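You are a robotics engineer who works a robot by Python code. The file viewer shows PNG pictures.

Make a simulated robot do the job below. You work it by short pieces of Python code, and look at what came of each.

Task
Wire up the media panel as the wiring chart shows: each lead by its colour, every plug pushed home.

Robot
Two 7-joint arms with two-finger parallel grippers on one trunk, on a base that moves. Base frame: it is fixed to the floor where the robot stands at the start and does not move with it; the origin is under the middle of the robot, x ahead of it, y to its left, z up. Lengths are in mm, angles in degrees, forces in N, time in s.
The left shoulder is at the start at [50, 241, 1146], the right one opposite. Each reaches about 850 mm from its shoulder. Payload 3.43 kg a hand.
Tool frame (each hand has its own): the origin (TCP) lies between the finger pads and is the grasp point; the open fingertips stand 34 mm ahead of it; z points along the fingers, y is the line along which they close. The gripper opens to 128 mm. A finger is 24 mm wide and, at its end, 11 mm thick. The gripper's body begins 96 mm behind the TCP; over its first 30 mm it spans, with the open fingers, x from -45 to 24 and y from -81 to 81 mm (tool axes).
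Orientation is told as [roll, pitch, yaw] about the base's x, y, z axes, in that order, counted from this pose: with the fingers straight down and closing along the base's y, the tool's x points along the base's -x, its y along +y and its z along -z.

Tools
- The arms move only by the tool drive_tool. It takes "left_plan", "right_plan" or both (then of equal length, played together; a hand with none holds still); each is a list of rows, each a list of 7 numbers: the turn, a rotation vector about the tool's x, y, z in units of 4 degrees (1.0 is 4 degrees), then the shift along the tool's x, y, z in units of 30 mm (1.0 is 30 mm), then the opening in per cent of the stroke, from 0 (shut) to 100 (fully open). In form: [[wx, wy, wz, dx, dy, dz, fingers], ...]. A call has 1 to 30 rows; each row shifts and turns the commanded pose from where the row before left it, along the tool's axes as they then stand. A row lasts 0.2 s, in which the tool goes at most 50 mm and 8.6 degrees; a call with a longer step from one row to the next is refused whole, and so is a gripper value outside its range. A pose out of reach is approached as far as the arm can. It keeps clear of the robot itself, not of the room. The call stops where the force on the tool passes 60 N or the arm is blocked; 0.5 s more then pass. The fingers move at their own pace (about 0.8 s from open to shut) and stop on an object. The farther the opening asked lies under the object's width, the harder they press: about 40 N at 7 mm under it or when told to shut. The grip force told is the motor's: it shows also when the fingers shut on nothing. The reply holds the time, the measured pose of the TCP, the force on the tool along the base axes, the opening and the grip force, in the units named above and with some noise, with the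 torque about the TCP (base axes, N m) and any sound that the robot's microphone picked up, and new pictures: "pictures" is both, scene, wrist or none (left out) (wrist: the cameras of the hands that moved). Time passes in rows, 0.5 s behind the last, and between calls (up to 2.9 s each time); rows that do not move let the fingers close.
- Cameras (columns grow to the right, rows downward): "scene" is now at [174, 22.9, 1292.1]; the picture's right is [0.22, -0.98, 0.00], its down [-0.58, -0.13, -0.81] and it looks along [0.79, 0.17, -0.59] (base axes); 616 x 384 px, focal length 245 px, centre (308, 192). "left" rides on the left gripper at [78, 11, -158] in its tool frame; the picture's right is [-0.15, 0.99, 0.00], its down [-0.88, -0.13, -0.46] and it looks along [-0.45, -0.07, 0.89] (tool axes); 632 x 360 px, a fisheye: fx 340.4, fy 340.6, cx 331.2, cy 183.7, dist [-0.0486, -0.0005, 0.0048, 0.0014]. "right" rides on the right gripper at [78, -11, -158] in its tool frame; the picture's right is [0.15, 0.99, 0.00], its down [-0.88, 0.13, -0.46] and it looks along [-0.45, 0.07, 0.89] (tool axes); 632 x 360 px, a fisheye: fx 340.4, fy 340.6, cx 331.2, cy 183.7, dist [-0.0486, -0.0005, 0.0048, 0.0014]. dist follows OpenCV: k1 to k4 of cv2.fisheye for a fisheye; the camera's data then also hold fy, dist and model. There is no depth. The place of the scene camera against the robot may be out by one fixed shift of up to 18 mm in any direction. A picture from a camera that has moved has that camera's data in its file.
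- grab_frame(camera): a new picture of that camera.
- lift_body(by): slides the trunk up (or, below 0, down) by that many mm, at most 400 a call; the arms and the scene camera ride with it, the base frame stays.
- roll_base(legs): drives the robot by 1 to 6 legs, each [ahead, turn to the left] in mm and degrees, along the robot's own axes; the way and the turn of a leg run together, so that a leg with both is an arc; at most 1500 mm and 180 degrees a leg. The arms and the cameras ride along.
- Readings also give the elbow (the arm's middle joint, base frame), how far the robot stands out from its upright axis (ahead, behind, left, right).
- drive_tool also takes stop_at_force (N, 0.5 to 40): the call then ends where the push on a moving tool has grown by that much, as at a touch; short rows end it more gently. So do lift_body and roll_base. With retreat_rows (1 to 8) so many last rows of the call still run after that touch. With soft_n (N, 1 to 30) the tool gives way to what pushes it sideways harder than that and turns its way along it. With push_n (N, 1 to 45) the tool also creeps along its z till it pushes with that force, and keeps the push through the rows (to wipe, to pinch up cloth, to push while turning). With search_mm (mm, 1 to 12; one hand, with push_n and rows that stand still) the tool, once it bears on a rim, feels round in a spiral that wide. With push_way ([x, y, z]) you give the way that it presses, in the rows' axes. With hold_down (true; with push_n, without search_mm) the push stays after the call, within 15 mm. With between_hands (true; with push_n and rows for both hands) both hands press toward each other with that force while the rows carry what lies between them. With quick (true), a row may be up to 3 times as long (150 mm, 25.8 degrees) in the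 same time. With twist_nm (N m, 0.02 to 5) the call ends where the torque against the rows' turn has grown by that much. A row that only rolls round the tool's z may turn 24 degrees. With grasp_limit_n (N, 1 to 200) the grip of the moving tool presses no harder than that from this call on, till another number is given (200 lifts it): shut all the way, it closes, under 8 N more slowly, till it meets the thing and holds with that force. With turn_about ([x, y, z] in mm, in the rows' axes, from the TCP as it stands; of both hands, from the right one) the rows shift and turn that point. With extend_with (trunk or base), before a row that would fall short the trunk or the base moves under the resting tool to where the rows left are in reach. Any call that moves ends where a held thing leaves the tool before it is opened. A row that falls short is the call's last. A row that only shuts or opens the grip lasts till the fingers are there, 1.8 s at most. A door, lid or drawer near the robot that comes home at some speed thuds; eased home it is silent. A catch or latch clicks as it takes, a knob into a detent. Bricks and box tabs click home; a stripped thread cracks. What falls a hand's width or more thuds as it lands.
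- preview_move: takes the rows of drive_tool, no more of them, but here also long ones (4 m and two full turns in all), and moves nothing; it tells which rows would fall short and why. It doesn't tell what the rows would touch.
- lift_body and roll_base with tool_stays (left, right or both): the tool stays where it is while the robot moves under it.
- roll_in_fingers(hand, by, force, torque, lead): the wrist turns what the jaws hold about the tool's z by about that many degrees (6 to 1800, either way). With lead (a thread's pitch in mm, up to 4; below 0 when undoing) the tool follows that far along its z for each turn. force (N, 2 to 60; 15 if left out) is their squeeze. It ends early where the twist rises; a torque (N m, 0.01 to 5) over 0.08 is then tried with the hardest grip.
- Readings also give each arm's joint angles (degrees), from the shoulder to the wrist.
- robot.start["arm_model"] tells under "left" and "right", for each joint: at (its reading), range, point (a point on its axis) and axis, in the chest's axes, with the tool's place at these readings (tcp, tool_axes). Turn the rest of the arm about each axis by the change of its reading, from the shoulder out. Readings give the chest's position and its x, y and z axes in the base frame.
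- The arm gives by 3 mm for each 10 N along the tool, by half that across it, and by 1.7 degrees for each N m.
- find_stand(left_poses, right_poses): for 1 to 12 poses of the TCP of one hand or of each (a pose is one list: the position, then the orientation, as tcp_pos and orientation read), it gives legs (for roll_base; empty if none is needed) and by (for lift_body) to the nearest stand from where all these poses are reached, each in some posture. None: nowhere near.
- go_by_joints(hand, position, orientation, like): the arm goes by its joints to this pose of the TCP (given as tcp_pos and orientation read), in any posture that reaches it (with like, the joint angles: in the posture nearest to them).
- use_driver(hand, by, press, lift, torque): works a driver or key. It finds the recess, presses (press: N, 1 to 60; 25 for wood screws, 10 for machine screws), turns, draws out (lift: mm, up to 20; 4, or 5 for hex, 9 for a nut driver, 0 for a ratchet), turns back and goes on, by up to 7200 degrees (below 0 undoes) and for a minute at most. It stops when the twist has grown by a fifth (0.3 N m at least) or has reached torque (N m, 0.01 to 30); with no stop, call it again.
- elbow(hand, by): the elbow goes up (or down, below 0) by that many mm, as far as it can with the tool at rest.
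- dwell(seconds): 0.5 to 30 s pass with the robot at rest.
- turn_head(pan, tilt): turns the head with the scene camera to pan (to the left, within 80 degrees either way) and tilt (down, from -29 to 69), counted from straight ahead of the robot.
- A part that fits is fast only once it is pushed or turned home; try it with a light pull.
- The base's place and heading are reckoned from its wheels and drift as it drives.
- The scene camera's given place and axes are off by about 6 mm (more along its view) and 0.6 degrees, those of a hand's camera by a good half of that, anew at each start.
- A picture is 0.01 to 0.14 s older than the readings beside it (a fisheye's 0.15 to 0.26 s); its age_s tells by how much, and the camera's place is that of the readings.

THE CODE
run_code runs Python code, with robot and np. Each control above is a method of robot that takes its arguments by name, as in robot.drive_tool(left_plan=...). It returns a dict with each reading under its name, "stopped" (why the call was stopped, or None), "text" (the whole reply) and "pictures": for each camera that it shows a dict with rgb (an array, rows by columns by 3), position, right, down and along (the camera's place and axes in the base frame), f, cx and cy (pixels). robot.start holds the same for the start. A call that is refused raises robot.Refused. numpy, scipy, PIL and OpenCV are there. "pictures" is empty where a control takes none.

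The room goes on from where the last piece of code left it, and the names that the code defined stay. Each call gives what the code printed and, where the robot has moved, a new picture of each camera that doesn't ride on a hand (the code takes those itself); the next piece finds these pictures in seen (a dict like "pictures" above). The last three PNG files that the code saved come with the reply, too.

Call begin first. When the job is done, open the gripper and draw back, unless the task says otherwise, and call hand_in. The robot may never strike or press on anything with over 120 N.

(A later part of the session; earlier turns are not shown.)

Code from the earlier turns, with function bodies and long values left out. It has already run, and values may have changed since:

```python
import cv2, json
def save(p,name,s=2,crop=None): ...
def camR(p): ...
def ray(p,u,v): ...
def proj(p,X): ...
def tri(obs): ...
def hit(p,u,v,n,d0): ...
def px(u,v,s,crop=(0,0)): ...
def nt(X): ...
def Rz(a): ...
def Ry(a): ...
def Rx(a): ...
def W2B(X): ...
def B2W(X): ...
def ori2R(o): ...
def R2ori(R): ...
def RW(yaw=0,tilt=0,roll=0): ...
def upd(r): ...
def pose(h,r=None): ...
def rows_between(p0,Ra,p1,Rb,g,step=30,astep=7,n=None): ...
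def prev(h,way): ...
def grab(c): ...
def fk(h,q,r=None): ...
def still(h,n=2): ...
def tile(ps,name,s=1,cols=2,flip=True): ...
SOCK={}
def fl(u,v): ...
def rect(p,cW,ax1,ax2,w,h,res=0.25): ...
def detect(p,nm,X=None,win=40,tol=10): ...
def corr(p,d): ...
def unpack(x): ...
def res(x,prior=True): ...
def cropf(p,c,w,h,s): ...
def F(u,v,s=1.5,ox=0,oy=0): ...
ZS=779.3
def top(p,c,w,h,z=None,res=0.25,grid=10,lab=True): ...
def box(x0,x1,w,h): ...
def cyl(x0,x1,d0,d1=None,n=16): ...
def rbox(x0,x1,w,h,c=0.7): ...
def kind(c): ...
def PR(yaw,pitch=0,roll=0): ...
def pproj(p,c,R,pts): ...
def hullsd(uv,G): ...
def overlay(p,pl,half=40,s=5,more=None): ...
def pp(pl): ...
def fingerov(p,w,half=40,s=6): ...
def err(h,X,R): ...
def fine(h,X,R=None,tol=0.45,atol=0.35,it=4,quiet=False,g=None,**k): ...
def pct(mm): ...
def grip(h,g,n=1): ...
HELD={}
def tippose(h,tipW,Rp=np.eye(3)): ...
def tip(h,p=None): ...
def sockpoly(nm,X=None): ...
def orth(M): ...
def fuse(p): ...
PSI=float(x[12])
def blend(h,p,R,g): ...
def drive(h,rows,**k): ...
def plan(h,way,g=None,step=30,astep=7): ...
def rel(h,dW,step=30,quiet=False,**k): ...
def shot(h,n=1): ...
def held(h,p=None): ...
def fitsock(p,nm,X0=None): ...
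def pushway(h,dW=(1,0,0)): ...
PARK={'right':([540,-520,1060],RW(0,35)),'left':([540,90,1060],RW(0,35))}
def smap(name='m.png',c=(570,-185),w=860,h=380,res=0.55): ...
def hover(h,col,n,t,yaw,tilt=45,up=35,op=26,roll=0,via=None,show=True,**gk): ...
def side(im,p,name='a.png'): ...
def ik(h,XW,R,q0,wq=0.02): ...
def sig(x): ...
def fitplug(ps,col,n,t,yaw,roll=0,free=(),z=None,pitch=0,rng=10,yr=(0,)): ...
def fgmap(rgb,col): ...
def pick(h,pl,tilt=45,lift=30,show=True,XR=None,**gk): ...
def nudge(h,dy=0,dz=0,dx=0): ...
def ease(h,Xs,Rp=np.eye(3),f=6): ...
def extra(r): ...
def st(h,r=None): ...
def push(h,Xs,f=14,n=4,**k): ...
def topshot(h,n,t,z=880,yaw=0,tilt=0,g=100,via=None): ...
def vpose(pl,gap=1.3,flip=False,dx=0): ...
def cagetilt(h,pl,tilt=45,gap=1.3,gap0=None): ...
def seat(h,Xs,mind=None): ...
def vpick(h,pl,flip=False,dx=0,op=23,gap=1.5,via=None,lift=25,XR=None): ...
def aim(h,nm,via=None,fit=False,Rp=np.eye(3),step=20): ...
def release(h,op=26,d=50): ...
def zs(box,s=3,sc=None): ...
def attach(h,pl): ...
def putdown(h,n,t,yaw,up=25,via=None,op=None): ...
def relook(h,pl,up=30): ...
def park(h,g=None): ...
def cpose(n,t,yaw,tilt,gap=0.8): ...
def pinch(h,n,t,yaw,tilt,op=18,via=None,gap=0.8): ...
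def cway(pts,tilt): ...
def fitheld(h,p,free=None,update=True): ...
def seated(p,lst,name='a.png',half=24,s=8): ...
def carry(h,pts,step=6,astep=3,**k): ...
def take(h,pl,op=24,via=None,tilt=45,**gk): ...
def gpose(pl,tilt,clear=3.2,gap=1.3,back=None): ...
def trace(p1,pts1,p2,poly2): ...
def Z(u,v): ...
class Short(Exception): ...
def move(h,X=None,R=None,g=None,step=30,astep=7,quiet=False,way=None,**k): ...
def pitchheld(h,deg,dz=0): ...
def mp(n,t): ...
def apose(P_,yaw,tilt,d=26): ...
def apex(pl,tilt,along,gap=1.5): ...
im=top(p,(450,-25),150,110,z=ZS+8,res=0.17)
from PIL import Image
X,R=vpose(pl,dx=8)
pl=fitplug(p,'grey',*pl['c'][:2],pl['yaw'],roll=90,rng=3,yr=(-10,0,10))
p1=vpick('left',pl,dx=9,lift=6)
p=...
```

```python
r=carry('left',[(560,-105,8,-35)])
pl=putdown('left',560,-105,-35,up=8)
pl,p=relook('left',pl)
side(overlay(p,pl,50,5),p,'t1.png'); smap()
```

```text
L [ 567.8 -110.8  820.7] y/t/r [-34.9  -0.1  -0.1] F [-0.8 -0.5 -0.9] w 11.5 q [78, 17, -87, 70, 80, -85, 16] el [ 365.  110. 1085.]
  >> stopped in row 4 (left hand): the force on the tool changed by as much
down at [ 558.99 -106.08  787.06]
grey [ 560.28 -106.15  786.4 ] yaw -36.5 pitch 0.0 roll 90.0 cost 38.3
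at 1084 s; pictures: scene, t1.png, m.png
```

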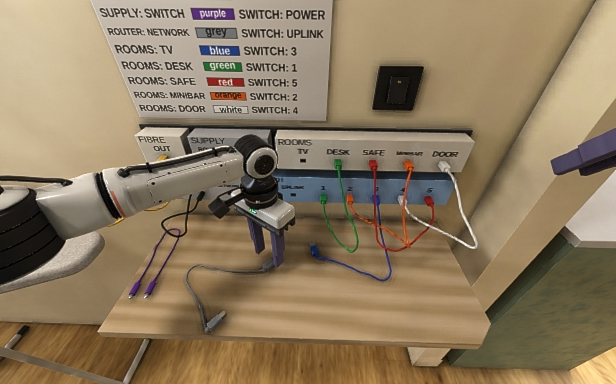

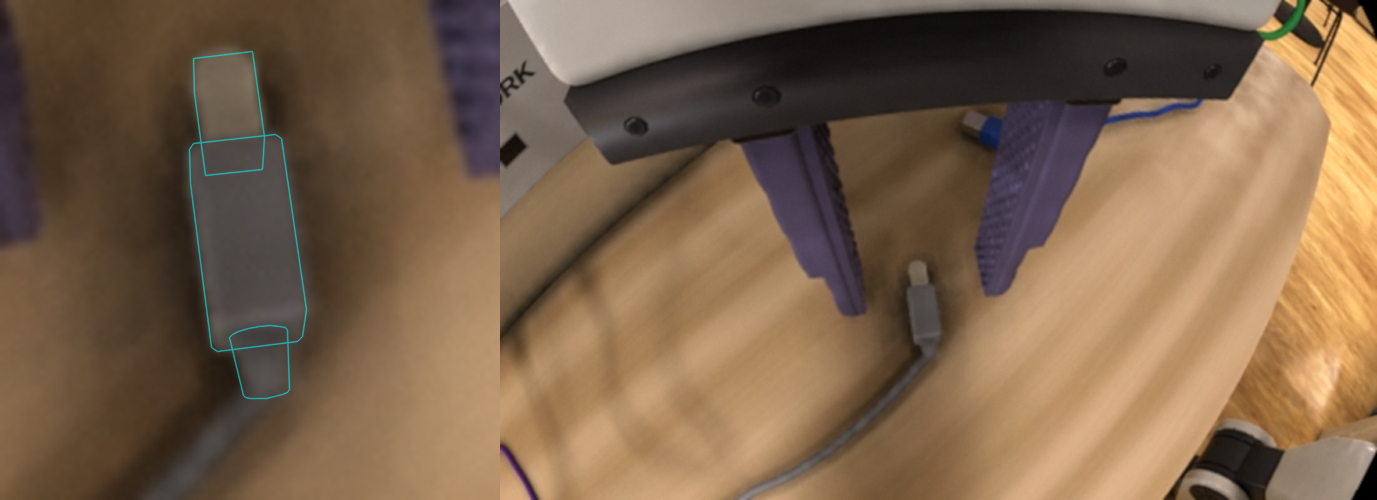

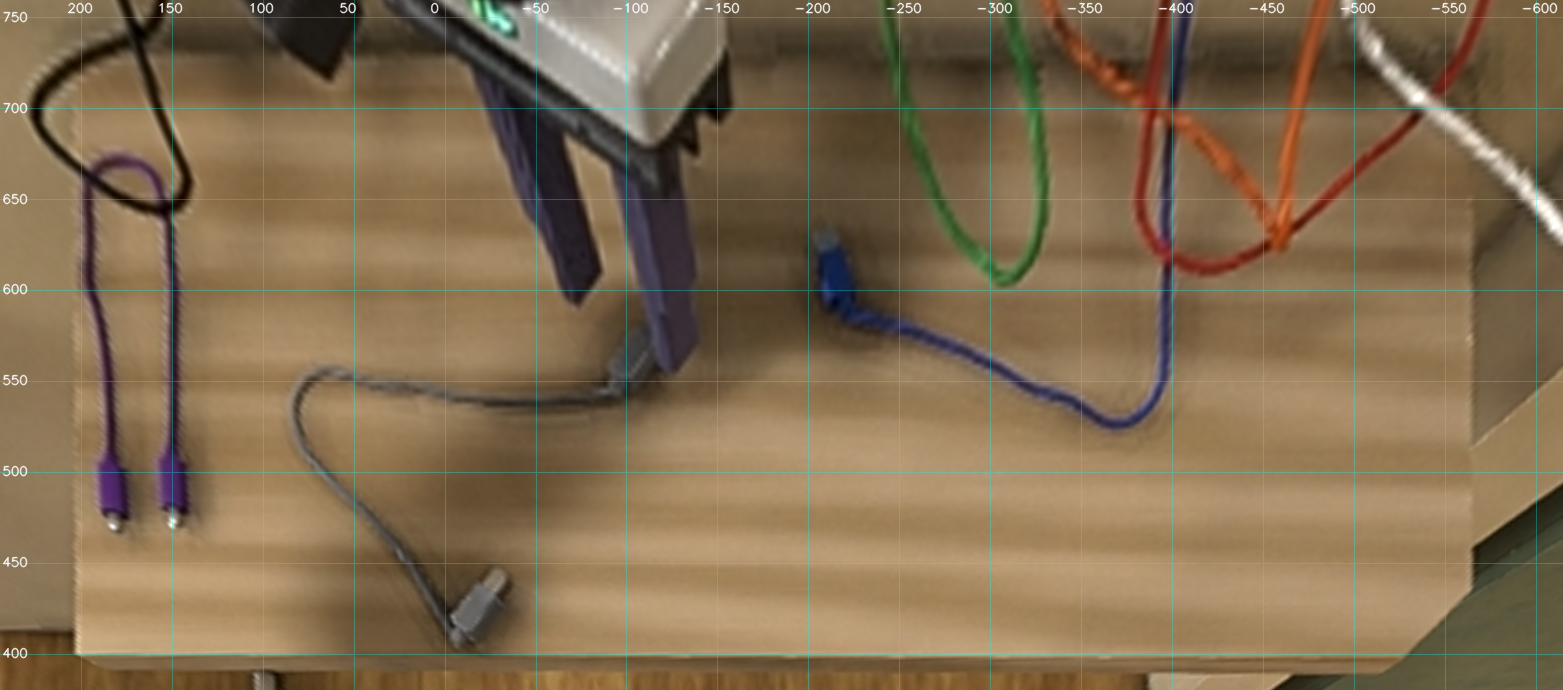

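```python
r=move('left',way=[([510,-80,960],RW(-25,15)),([470,-20,1090],RW(-10,35)),([470,190,1130],RW(0,35))],g=pct(30))
PARK['left']=([470,190,1130],RW(0,35))
plG=pl
Xg,Rg=gpose(pl,45)
# would-be held pose
t_=W2B(Xg); Hh=dict(col='grey',ct=Rg.T@(W2B(pl['c'])-t_),Rt=Rg.T@Rz(PSI)@pl['R']@Rx(180))
HELD['right']=Hh
Xh,Rh=tippose('right',SOCK['NETWORK']+[-115,-60,0],Rx(-45)); X,R=tippose('right',SOCK['NETWORK']+[-85,-15,5]); Xe,Re=tippose('right',SOCK['NETWORK']+[12,0,0])
HELD.pop('right')
print(Xh,X,Xe,B2W(Re[:,2]),B2W(Re[:,0]),B2W(Rh[:,2]))
viaR=[([470,-330,1130],RW(0,40)),([490,-130,1050],RW(-20,45)),(Xg+[-15,5,90],Rg)]
prev('right',viaR+[(Xg,Rg),(Xg+[0,0,60],Rg),(Xh,Rh),(X,R),(Xe,Re)])
```

```text
L [ 471.5  190.2 1131. ] y/t/r [-0.1 35.2  0. ] F [ 0.2  0.3 -0.2] w 29.6 q [98, 82, -62, 116, 88, -92, 32] el [ 123.  333. 1165.]
[524.11 -79.38 923.46] [554.11 -42.44 909.  ] [651.11 -27.44 904.  ] [0.71 0.71 0.  ] [-0.71  0.71  0.  ] [ 0.71  0.5  -0.5 ]
right hand would fall short: row 5, 6, 7, 8, 9 (row 5: the arm would meet the robot's body; short by 10.0 mm and 1.0 degrees; another posture of the arm reaches the last pose; with extend_with the robot looks for a place from which the rows are in reach)
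at 1088 s; pictures: scene
```

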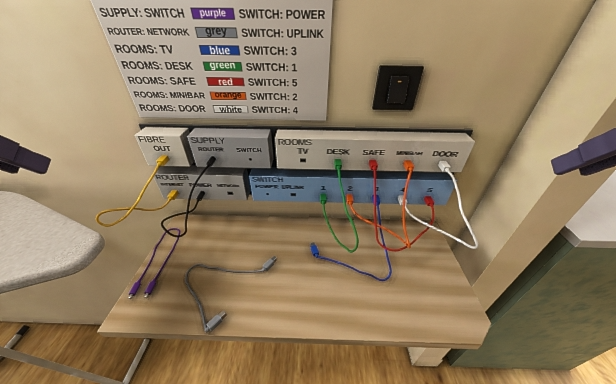

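```python
viaL=[([470,0,1090],RW(-15,40)),(Xg+[-25,5,110],Rg)]
prev('left',viaL+[(Xg,Rg),(Xg+[0,0,60],Rg),(Xh,Rh),(X,R),(Xe,Re)])
for yw,tt in [(-15,-120),(0,-120),(10,-110)]:
    q=dict(pl); q['yaw']=yw; q['c']=np.array([560,tt,786.]); X2,R2=gpose(q,45)
    print(yw,tt); prev('right',[([470,-330,1130],RW(0,40)),([490,-150,1050],RW(0,45)),(X2+[-15,5,90],R2),(X2,R2),(X2+[0,0,60],R2),(Xh,Rh),(X,R),(Xe,Re)])
```

```text
every row is in reach
-15 -120
every row is in reach
0 -120
every row is in reach
10 -110
every row is in reach
at 1088 s; pictures: scene
```

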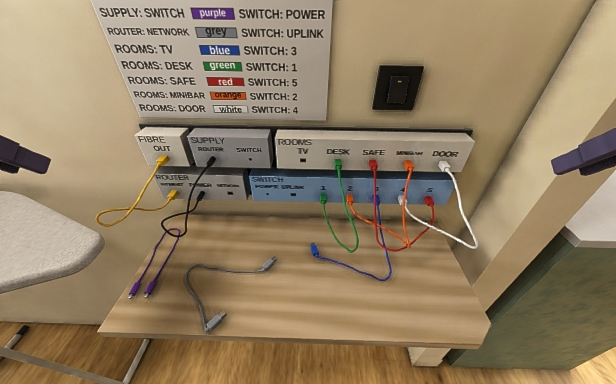

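```python
p1=take('left',plG,via=viaL)
if p1 is not None: side(overlay(p1,held('left',p1),40,6),p1,'t1.png')
```

```text
hover view: off [-0.27  0.47  0.  ] yaw -1.2
at [ 0.25  0.   -1.08]
L [541.9 -92.2 812.3] y/t/r [-36.4  45.2  -0.1] F [ 0.9 -1.   0.6] w 11.6 q [61, 50, -87, 112, 38, -40, 40] el [ 252.  258. 1042.]
width 11.6 ct [ 2.52  0.   34.98]
!! held fit rejected [ 0.   -2.31  0.    0.  ]
at 1097 s; pictures: scene, b.png, t1.png
```

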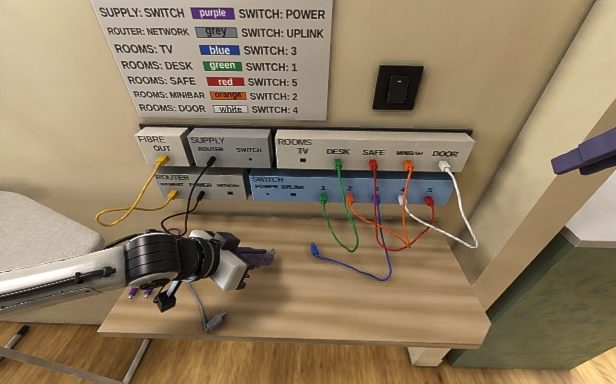

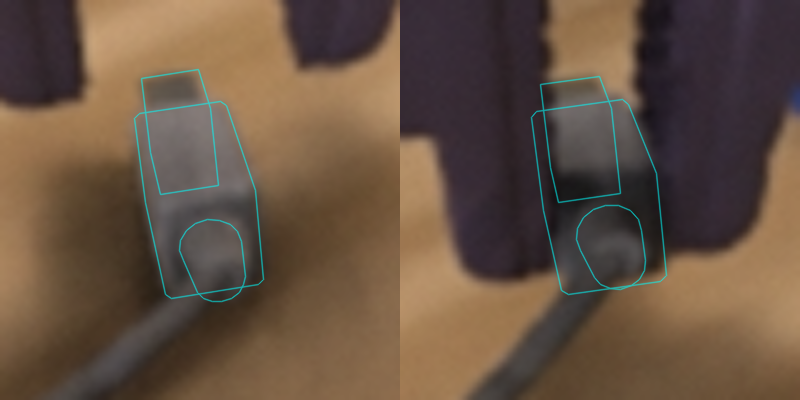

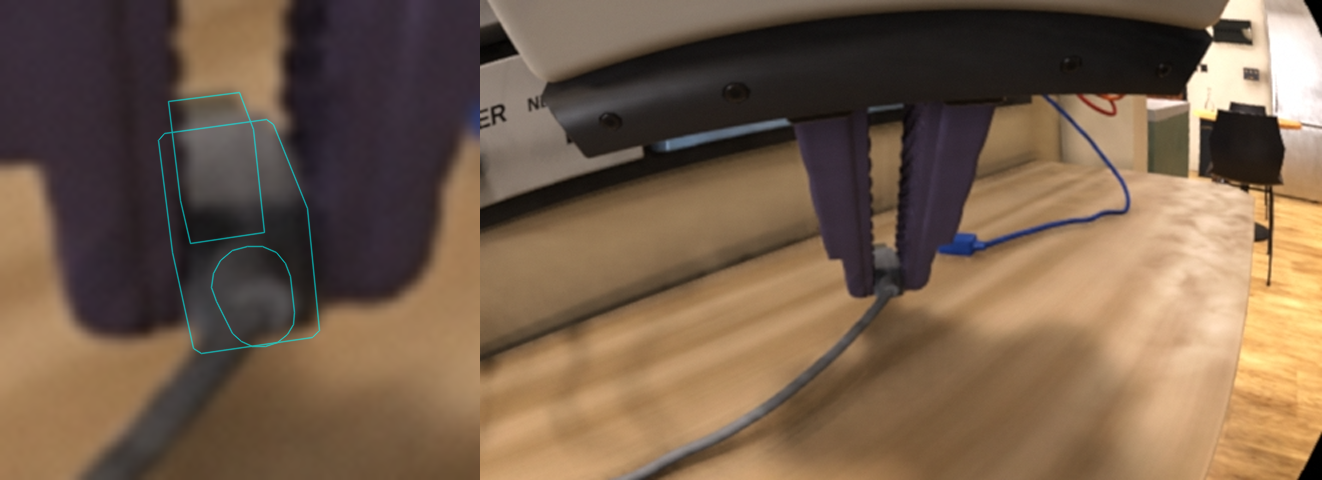

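```python
HELD['left']['Rt']=HELD['left']['Rt']@Rx(180)
Xh,Rh=tippose('left',SOCK['NETWORK']+[-115,-70,-10],Rx(-45)); X,R=tippose('left',SOCK['NETWORK']+[-85,-15,5])
Xs,p3=aim('left','NETWORK',via=[(Xg+[0,0,60],Rg),(Xh,Rh),(X,R)],step=14)
if Xs is not None: side(overlay(p3,held('left',p3),40,6,[sockpoly('NETWORK',Xs)]),p3,'t1.png')
```

```text
code72:29: UserWarning: Gimbal lock detected. Setting third angle to zero since it is not possible to uniquely determine all angles.
  X,R=tippose(h,SOCK[nm]+off+[-30,0,0],Rp);move(h,X,R,step=8)
L [609.8 -26.6 908.6] y/t/r [-0.  45.2 90. ] F [ 0.1  0.1 -0.1] w 11.7 q [93, -7, -143, 81, 42, -109, 56] el [ 382.  -13. 1141.]
socket off [ 0.   -1.64  0.7 ] q 22
at 1104 s; pictures: scene, a.png, t1.png
```

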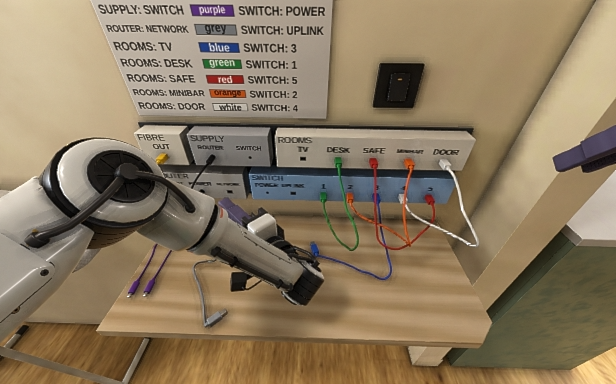

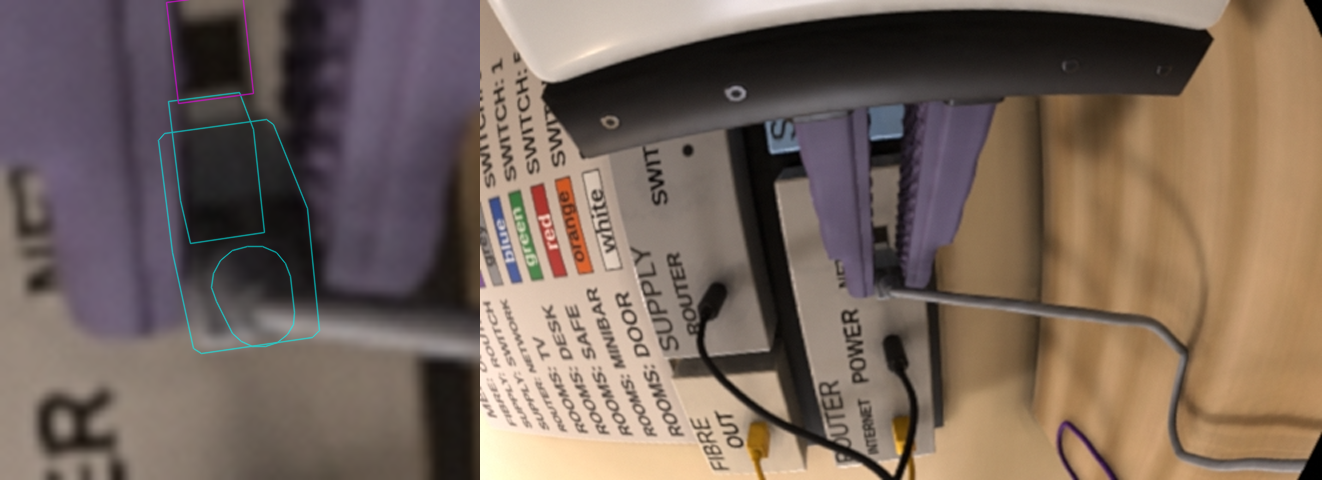

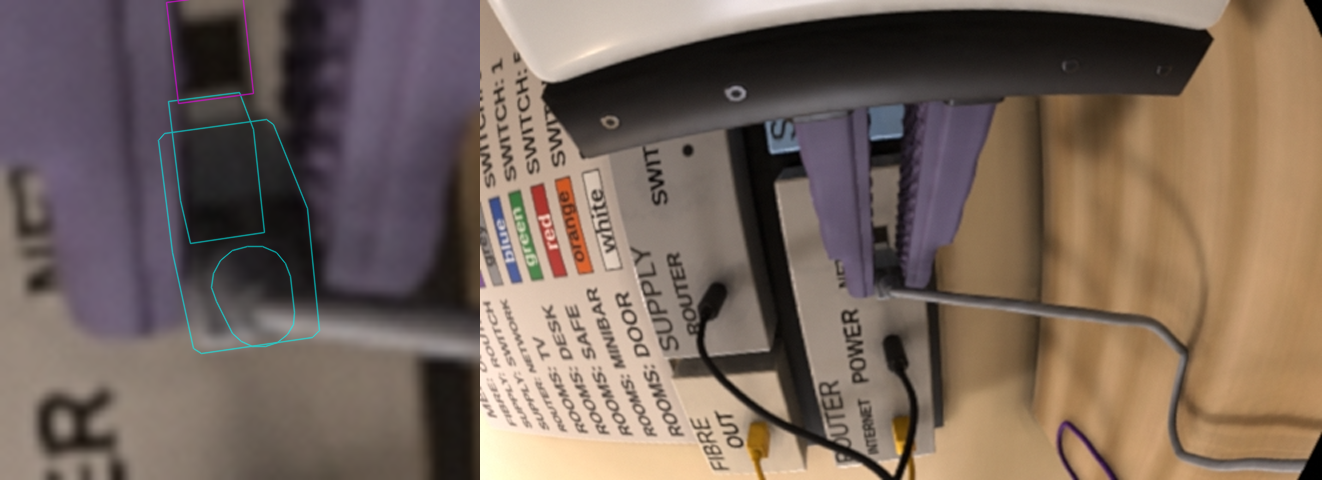

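```python
im=p3['rgb'][::-1,::-1][150:235,270:335].astype(float)
im=np.clip((im/255)**0.7*300,0,255).astype(np.uint8)
o=overlay(p3,held('left',p3),60,7,[sockpoly('NETWORK',Xs)])
Image.fromarray(cv2.resize(im,None,fx=10,fy=10,interpolation=cv2.INTER_CUBIC)).save('t2.png'); Image.fromarray(o).save('t3.png')
```

```text
at 1104 s; pictures: t2.png, t3.png
```

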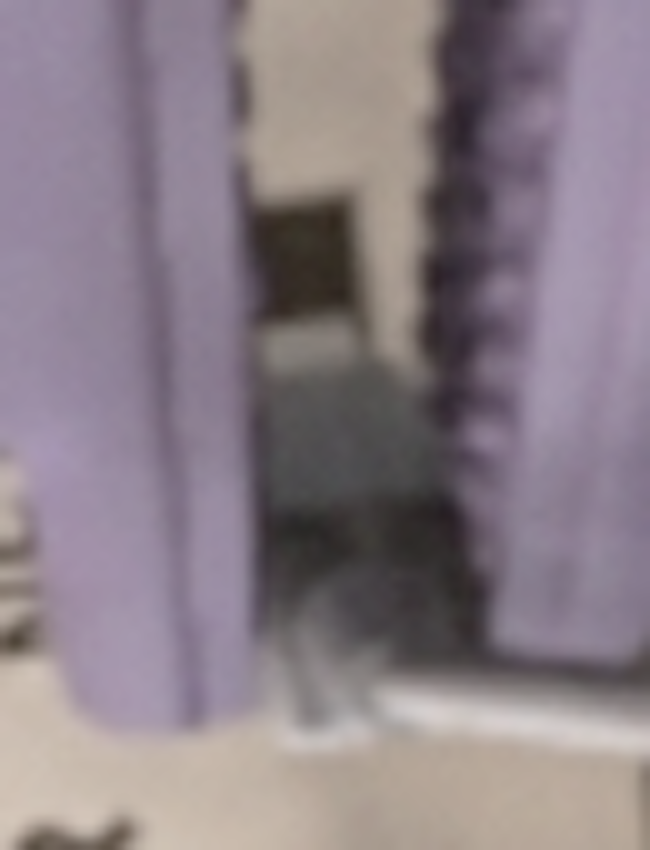

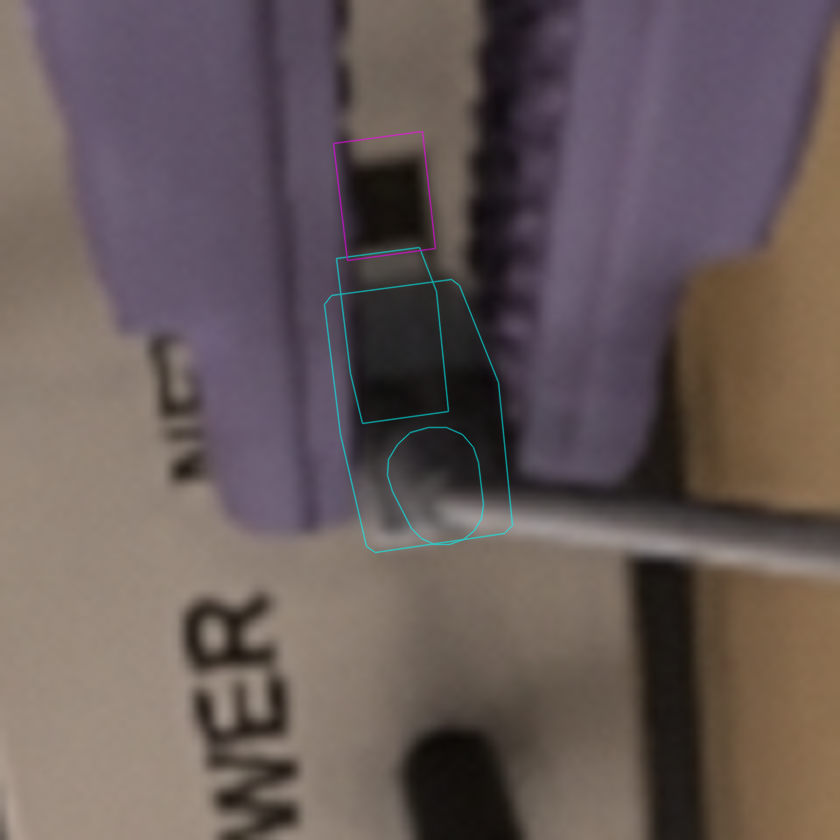

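```python
import warnings; warnings.filterwarnings('ignore')
X,R=tippose('left',SOCK['NETWORK']+[-30,8,6]); move('left',X,R,step=4)
p3=shot('left',2); Xs,q=fitsock(p3,'NETWORK'); print(Xs-SOCK['NETWORK'],q)
o=overlay(p3,held('left',p3),60,7,[sockpoly('NETWORK',Xs)]); Image.fromarray(o).save('t3.png')
```

```text
L [610.5 -16.8 909.3] y/t/r [-0.  45.2 90. ] F [ 0.4  0.3 -0.4] w 11.7 q [93, -6, -144, 82, 42, -109, 56] el [ 381.   -4. 1145.]
[0.   1.24 1.45] 38.889841403903894
at 1106 s; pictures: scene, t3.png
```

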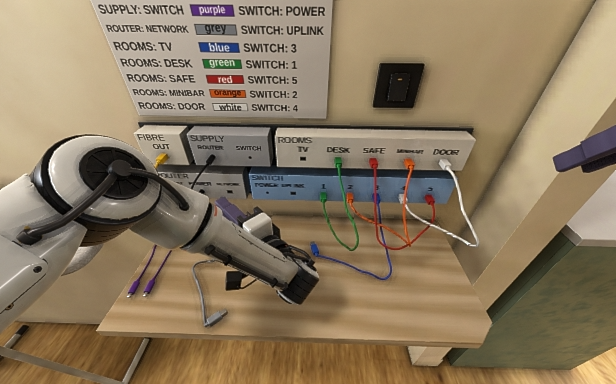

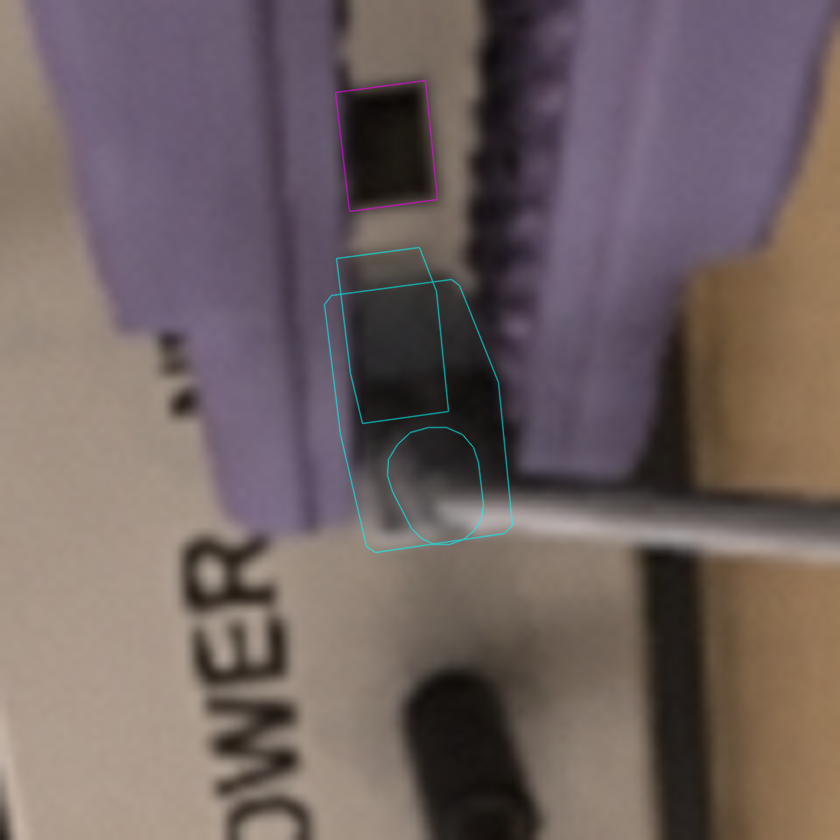

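```python
nudge('left',-0.8,0); ok=seat('left',Xs); print(ok)
p=shot('left',1); side(overlay(p,held('left',p),50,5,[sockpoly('NETWORK',Xs)]),p,'t1.png')
```

```text
before [-3.7  -0.12 -1.27]
  >> stopped in row 14 (left hand): the force on the tool changed by as muc
L [646.3 -24.5 904.5] y/t/r [134.8 180.   89.7] F [-0.4  0.5  2.5] w 11.7 q [86, -3, -136, 71, 30, -107, 46] el [ 374.    2. 1110.]
depth [ 6.88 -0.12 -0.49]
  >> heard: snap
push 16 depth [10.87 -0.11 -0.5 ] F [-7.98 -0.67  2.4 ] w 11.7
push 16 depth [11.66 -0.71  0.2 ] F [-13.38   0.33   2.9 ] w 11.7
True
at 1114 s; pictures: scene, t1.png
```

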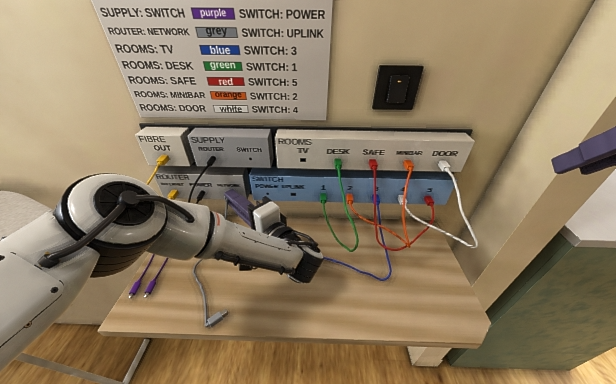

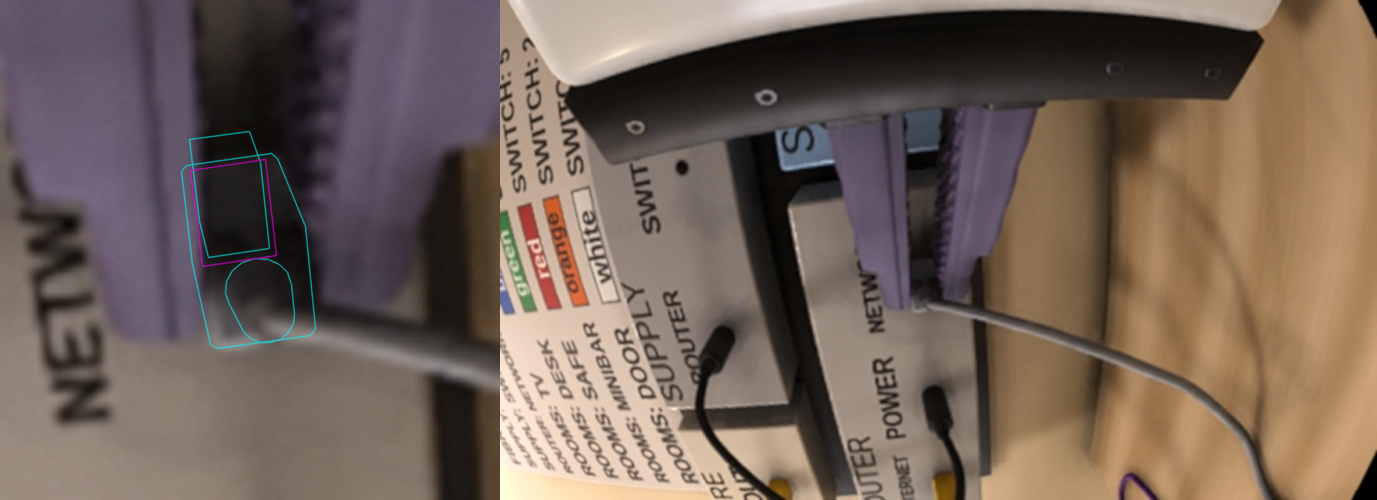

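```python
release('left')
r=move('left',way=[([560,-80,930],Rh),([500,-60,960],RW(-10,40)),([450,-30,940],RW(-30,20))],step=15,astep=6,g=pct(50))
p=shot('left',2); Image.fromarray(p['rgb'][::-1,::-1]).save('t1.png'); smap()
```

```text
L [453.8 -26.3 939.8] y/t/r [-30.6  20.2  -0.1] F [-1.1 -0.6 -0.1] w 49.6 q [90, 57, -87, 126, 80, -76, 38] el [ 248.  281. 1149.]
at 1123 s; pictures: scene, t1.png, m.png
```

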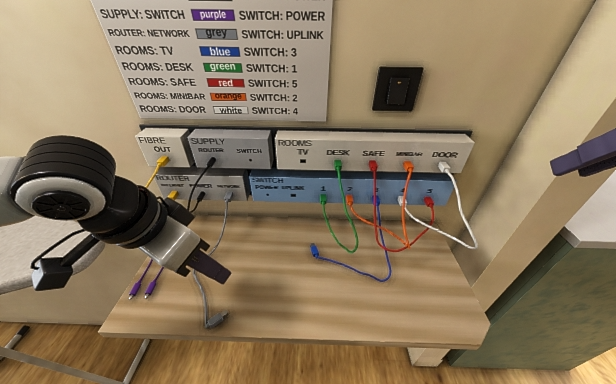

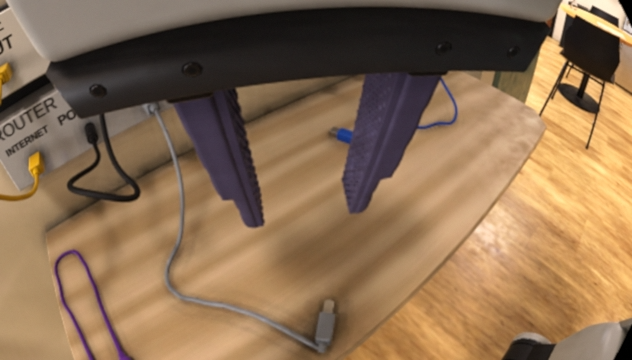

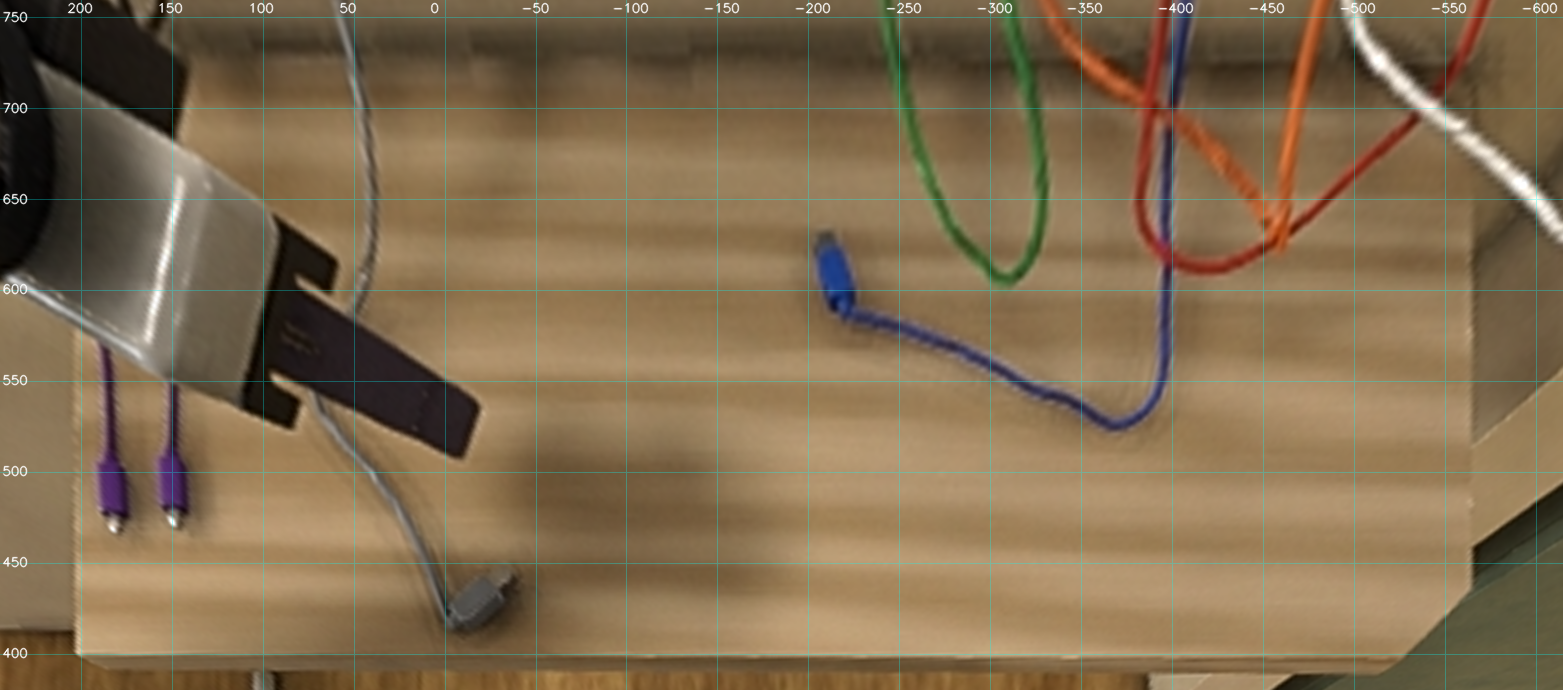

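```python
pl=fitplug(p,'grey',432,-20,-48,roll=90,rng=4,yr=(-15,0,15)); pp(pl)
X,R=vpose(pl,dx=6)
r=move('left',X+[0,0,45],R,g=pct(50),step=15)
p=shot('left',2); pl=fitplug(p,'grey',*pl['c'][:2],pl['yaw'],roll=90,rng=3,yr=(-10,0,10)); pp(pl)
pl0=fitplug(p,'grey',*pl['c'][:2],pl['yaw'],roll=0,rng=3,yr=(-10,0,10)); pp(pl0)
side(overlay(p,pl,50,5),p,'t1.png')
Image.fromarray(top(p,(450,-15),150,110,z=ZS+6,res=0.2)).save('t2.png')
```

```text
grey [428.64 -19.42 786.4 ] yaw -50.5 pitch 0.0 roll 90.0 cost 23.3
L [433.2 -26.2 858.1] y/t/r [-50.3  -0.   -0.1] F [ 0.3  0.5 -0.2] w 49.6 q [86, 45, -96, 113, 84, -83, 16] el [ 301.  243. 1133.]
grey [427.78 -19.91 786.4 ] yaw -50.3 pitch 0.0 roll 90.0 cost 40.1
grey [427.71 -19.99 785.4 ] yaw -51.4 pitch 0.0 roll 0.0 cost 60.6
at 1125 s; pictures: scene, t1.png, t2.png
```

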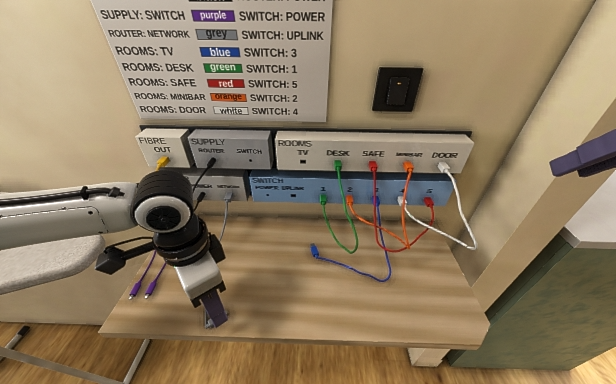

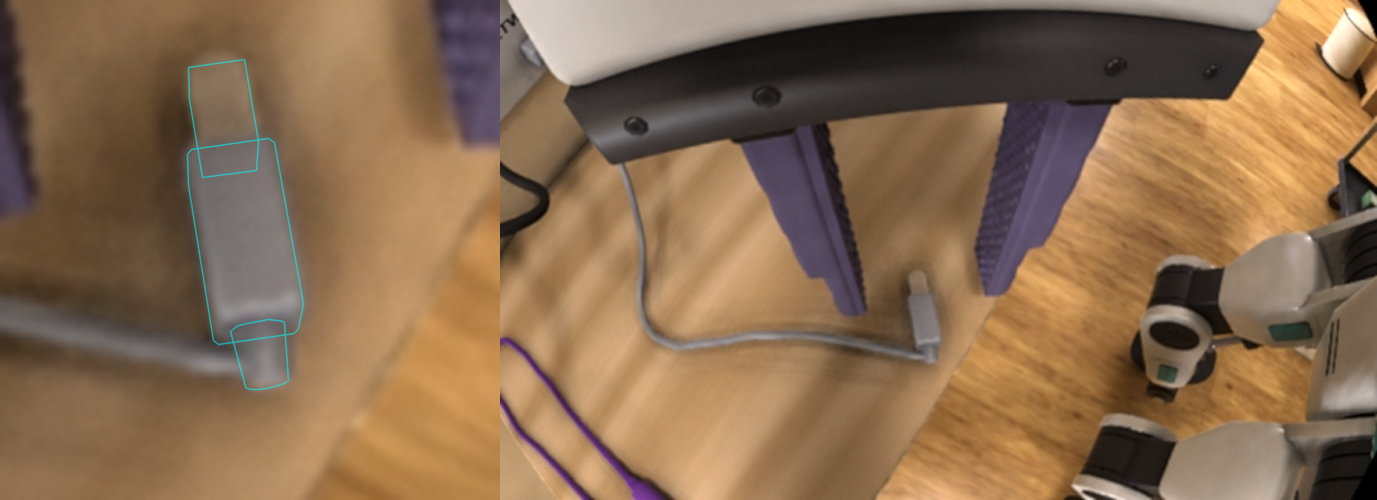

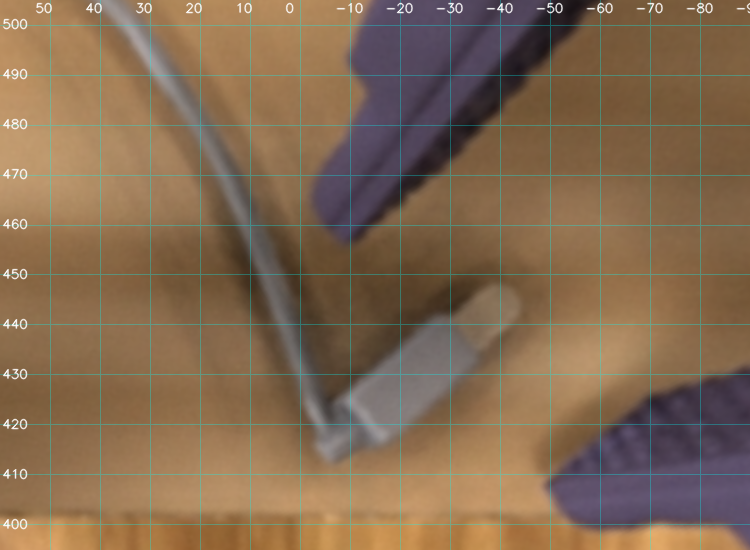

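```python
p1=vpick('left',pl,dx=6,lift=6)
if p1 is not None:
    r=carry('left',[(470,-60,6,-55),(520,-115,6,-55),(535,-135,6,-50)])
    p=shot('left',2); side(overlay(p,held('left',p),50,5),p,'t1.png'); smap()
```

```text
at [ 0.75 -0.16  0.71] F [-0.1   0.57 -0.3 ]
width 11.8
L [ 540.  -139.1  821.6] y/t/r [-50.1  -0.1   0. ] F [-1.5 -0.2  0.5] w 11.8 q [81, 16, -94, 76, 83, -82, 9] el [ 371.  102. 1104.]
at 1137 s; pictures: scene, c.png, t1.png, m.png
```

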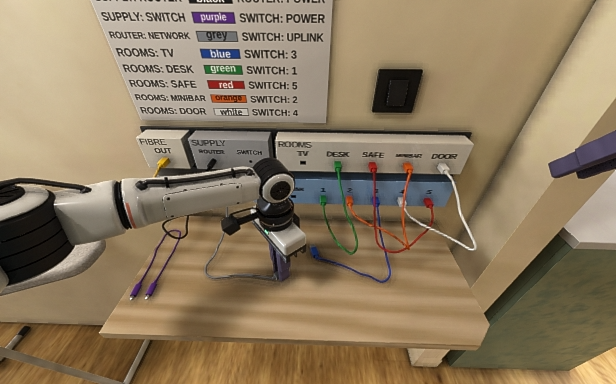

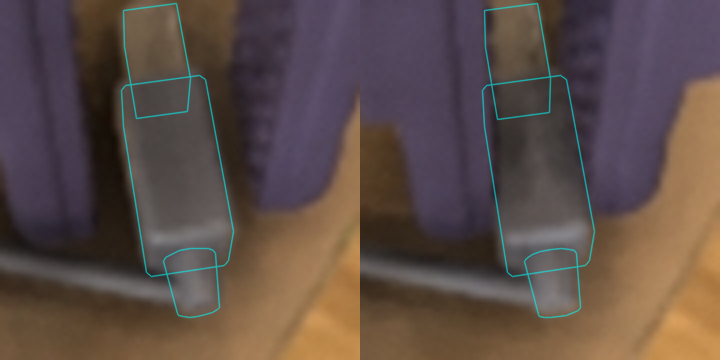

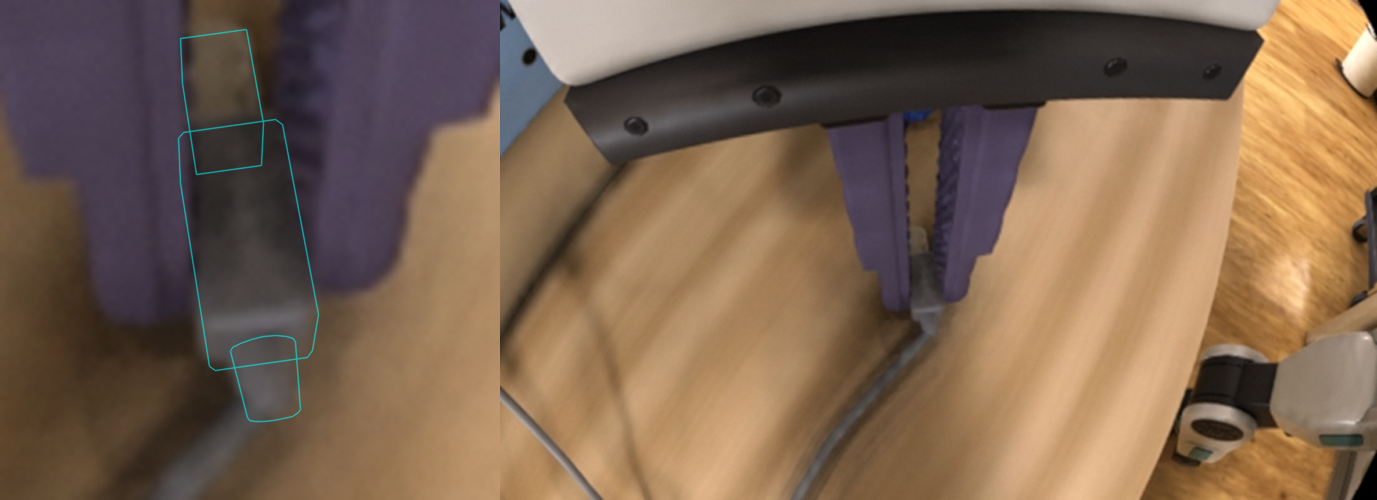

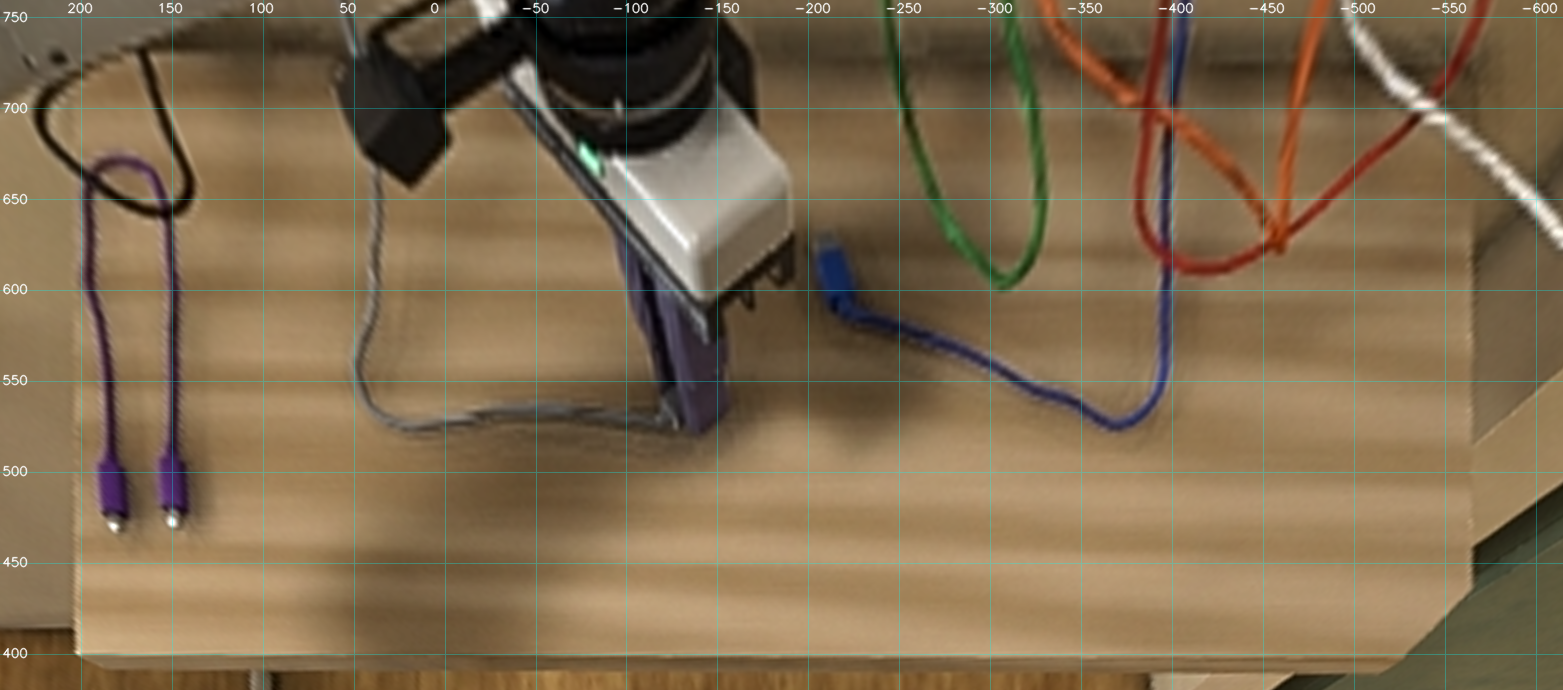

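```python
pl=putdown('left',535,-130,-45,up=8)
pl,p=relook('left',pl)
side(overlay(p,pl,50,5),p,'t1.png')
plG=pl
Xg,Rg=gpose(pl,45)
HELD['left']=dict(col='grey',ct=Rg.T@(W2B(pl['c'])-W2B(Xg)),Rt=Rg.T@Rz(PSI)@pl['R'])
Xh,Rh=tippose('left',SOCK['UPLINK']+[-115,0,0],Rx(45)); X,R=tippose('left',SOCK['UPLINK']+[-85,0,8]); Xe,Re=tippose('left',SOCK['UPLINK']+[12,0,0])
HELD.pop('left'); print(Xh,X,Xe)
prev('left',[(Xg+[0,0,35],Rg),(Xg,Rg),(Xg+[0,0,60],Rg),(Xh,Rh),(X,R),(Xe,Re)])
```

```text
>> stopped in row 4 (left hand): the force on the tool changed by as much
down at [ 535.7  -129.52  785.93]
grey [ 536.36 -129.95  786.4 ] yaw -46.7 pitch 0.0 roll 90.0 cost 46.9
[ 524.11 -140.57  923.46] [ 554.11 -132.5   912.  ] [ 651.11 -132.5   904.  ]
every row is in reach
at 1145 s; pictures: scene, t1.png
```

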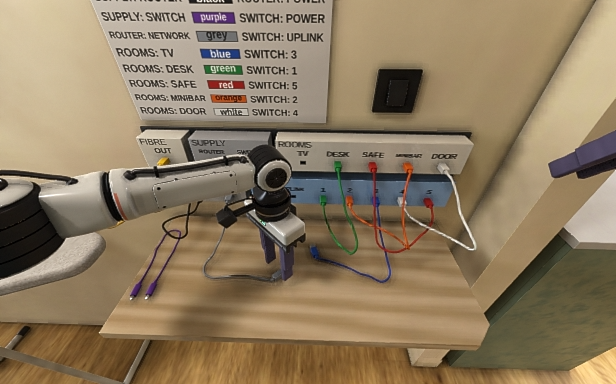

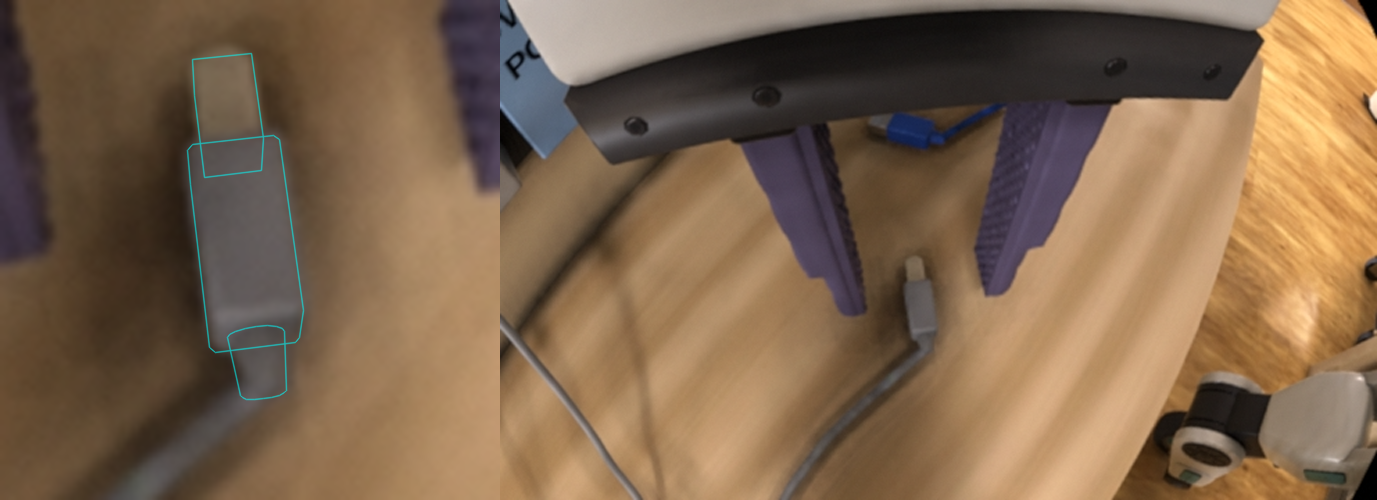

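```python
p1=take('left',plG,via=[(Xg+[0,0,45],Rg)])
if p1 is not None:
    Xh,Rh=tippose('left',SOCK['UPLINK']+[-115,0,0],Rx(45)); X,R=tippose('left',SOCK['UPLINK']+[-85,0,8])
    X2,R2=tippose('left',SOCK['UPLINK']+[-48,-6,-3]); X3,R3=tippose('left',SOCK['UPLINK']+[-30,-7,-3.5])
    r=move('left',way=[(Xg+[0,0,60],Rg),(Xh,Rh),(X,R),(X2,R2)],step=14,astep=5)
    move('left',X3,R3,step=6)
    p3=shot('left',2); Xs,q=fitsock(p3,'UPLINK'); print(Xs-SOCK['UPLINK'],q)
    side(overlay(p3,held('left',p3),55,6,[sockpoly('UPLINK',Xs)]),p3,'t1.png')
```

```text
hover view: off [ 1.73 -0.05  0.  ] yaw -1.2
at [-0.17  0.25 -1.29]
L [ 520.6 -112.5  811.5] y/t/r [-46.7  45.1   0.3] F [0.1 0.2 0.1] w 11.6 q [61, 50, -88, 112, 46, -36, 27] el [ 254.  257. 1049.]
width 11.6 ct [ 2.05  0.   35.18]
!! held fit rejected [0.   4.83 0.   0.  ]
L [ 592.2 -140.4  899.2] y/t/r [ 18.7  26.6 -89.8] F [ 0.5 -0.9  0.2] w 11.6 q [29, 40, -54, 97, 25, 5, 111] el [194. 218. 941.]
L [ 609.1 -140.6  900.7] y/t/r [-179.7 -135.   -89.9] F [0.4 0.  0.2] w 11.6 q [33, 39, -57, 94, 26, 6, 113] el [213. 215. 942.]
[ 0.   -0.49  0.57] 32.643149399399405
at 1159 s; pictures: scene, b.png, t1.png
```

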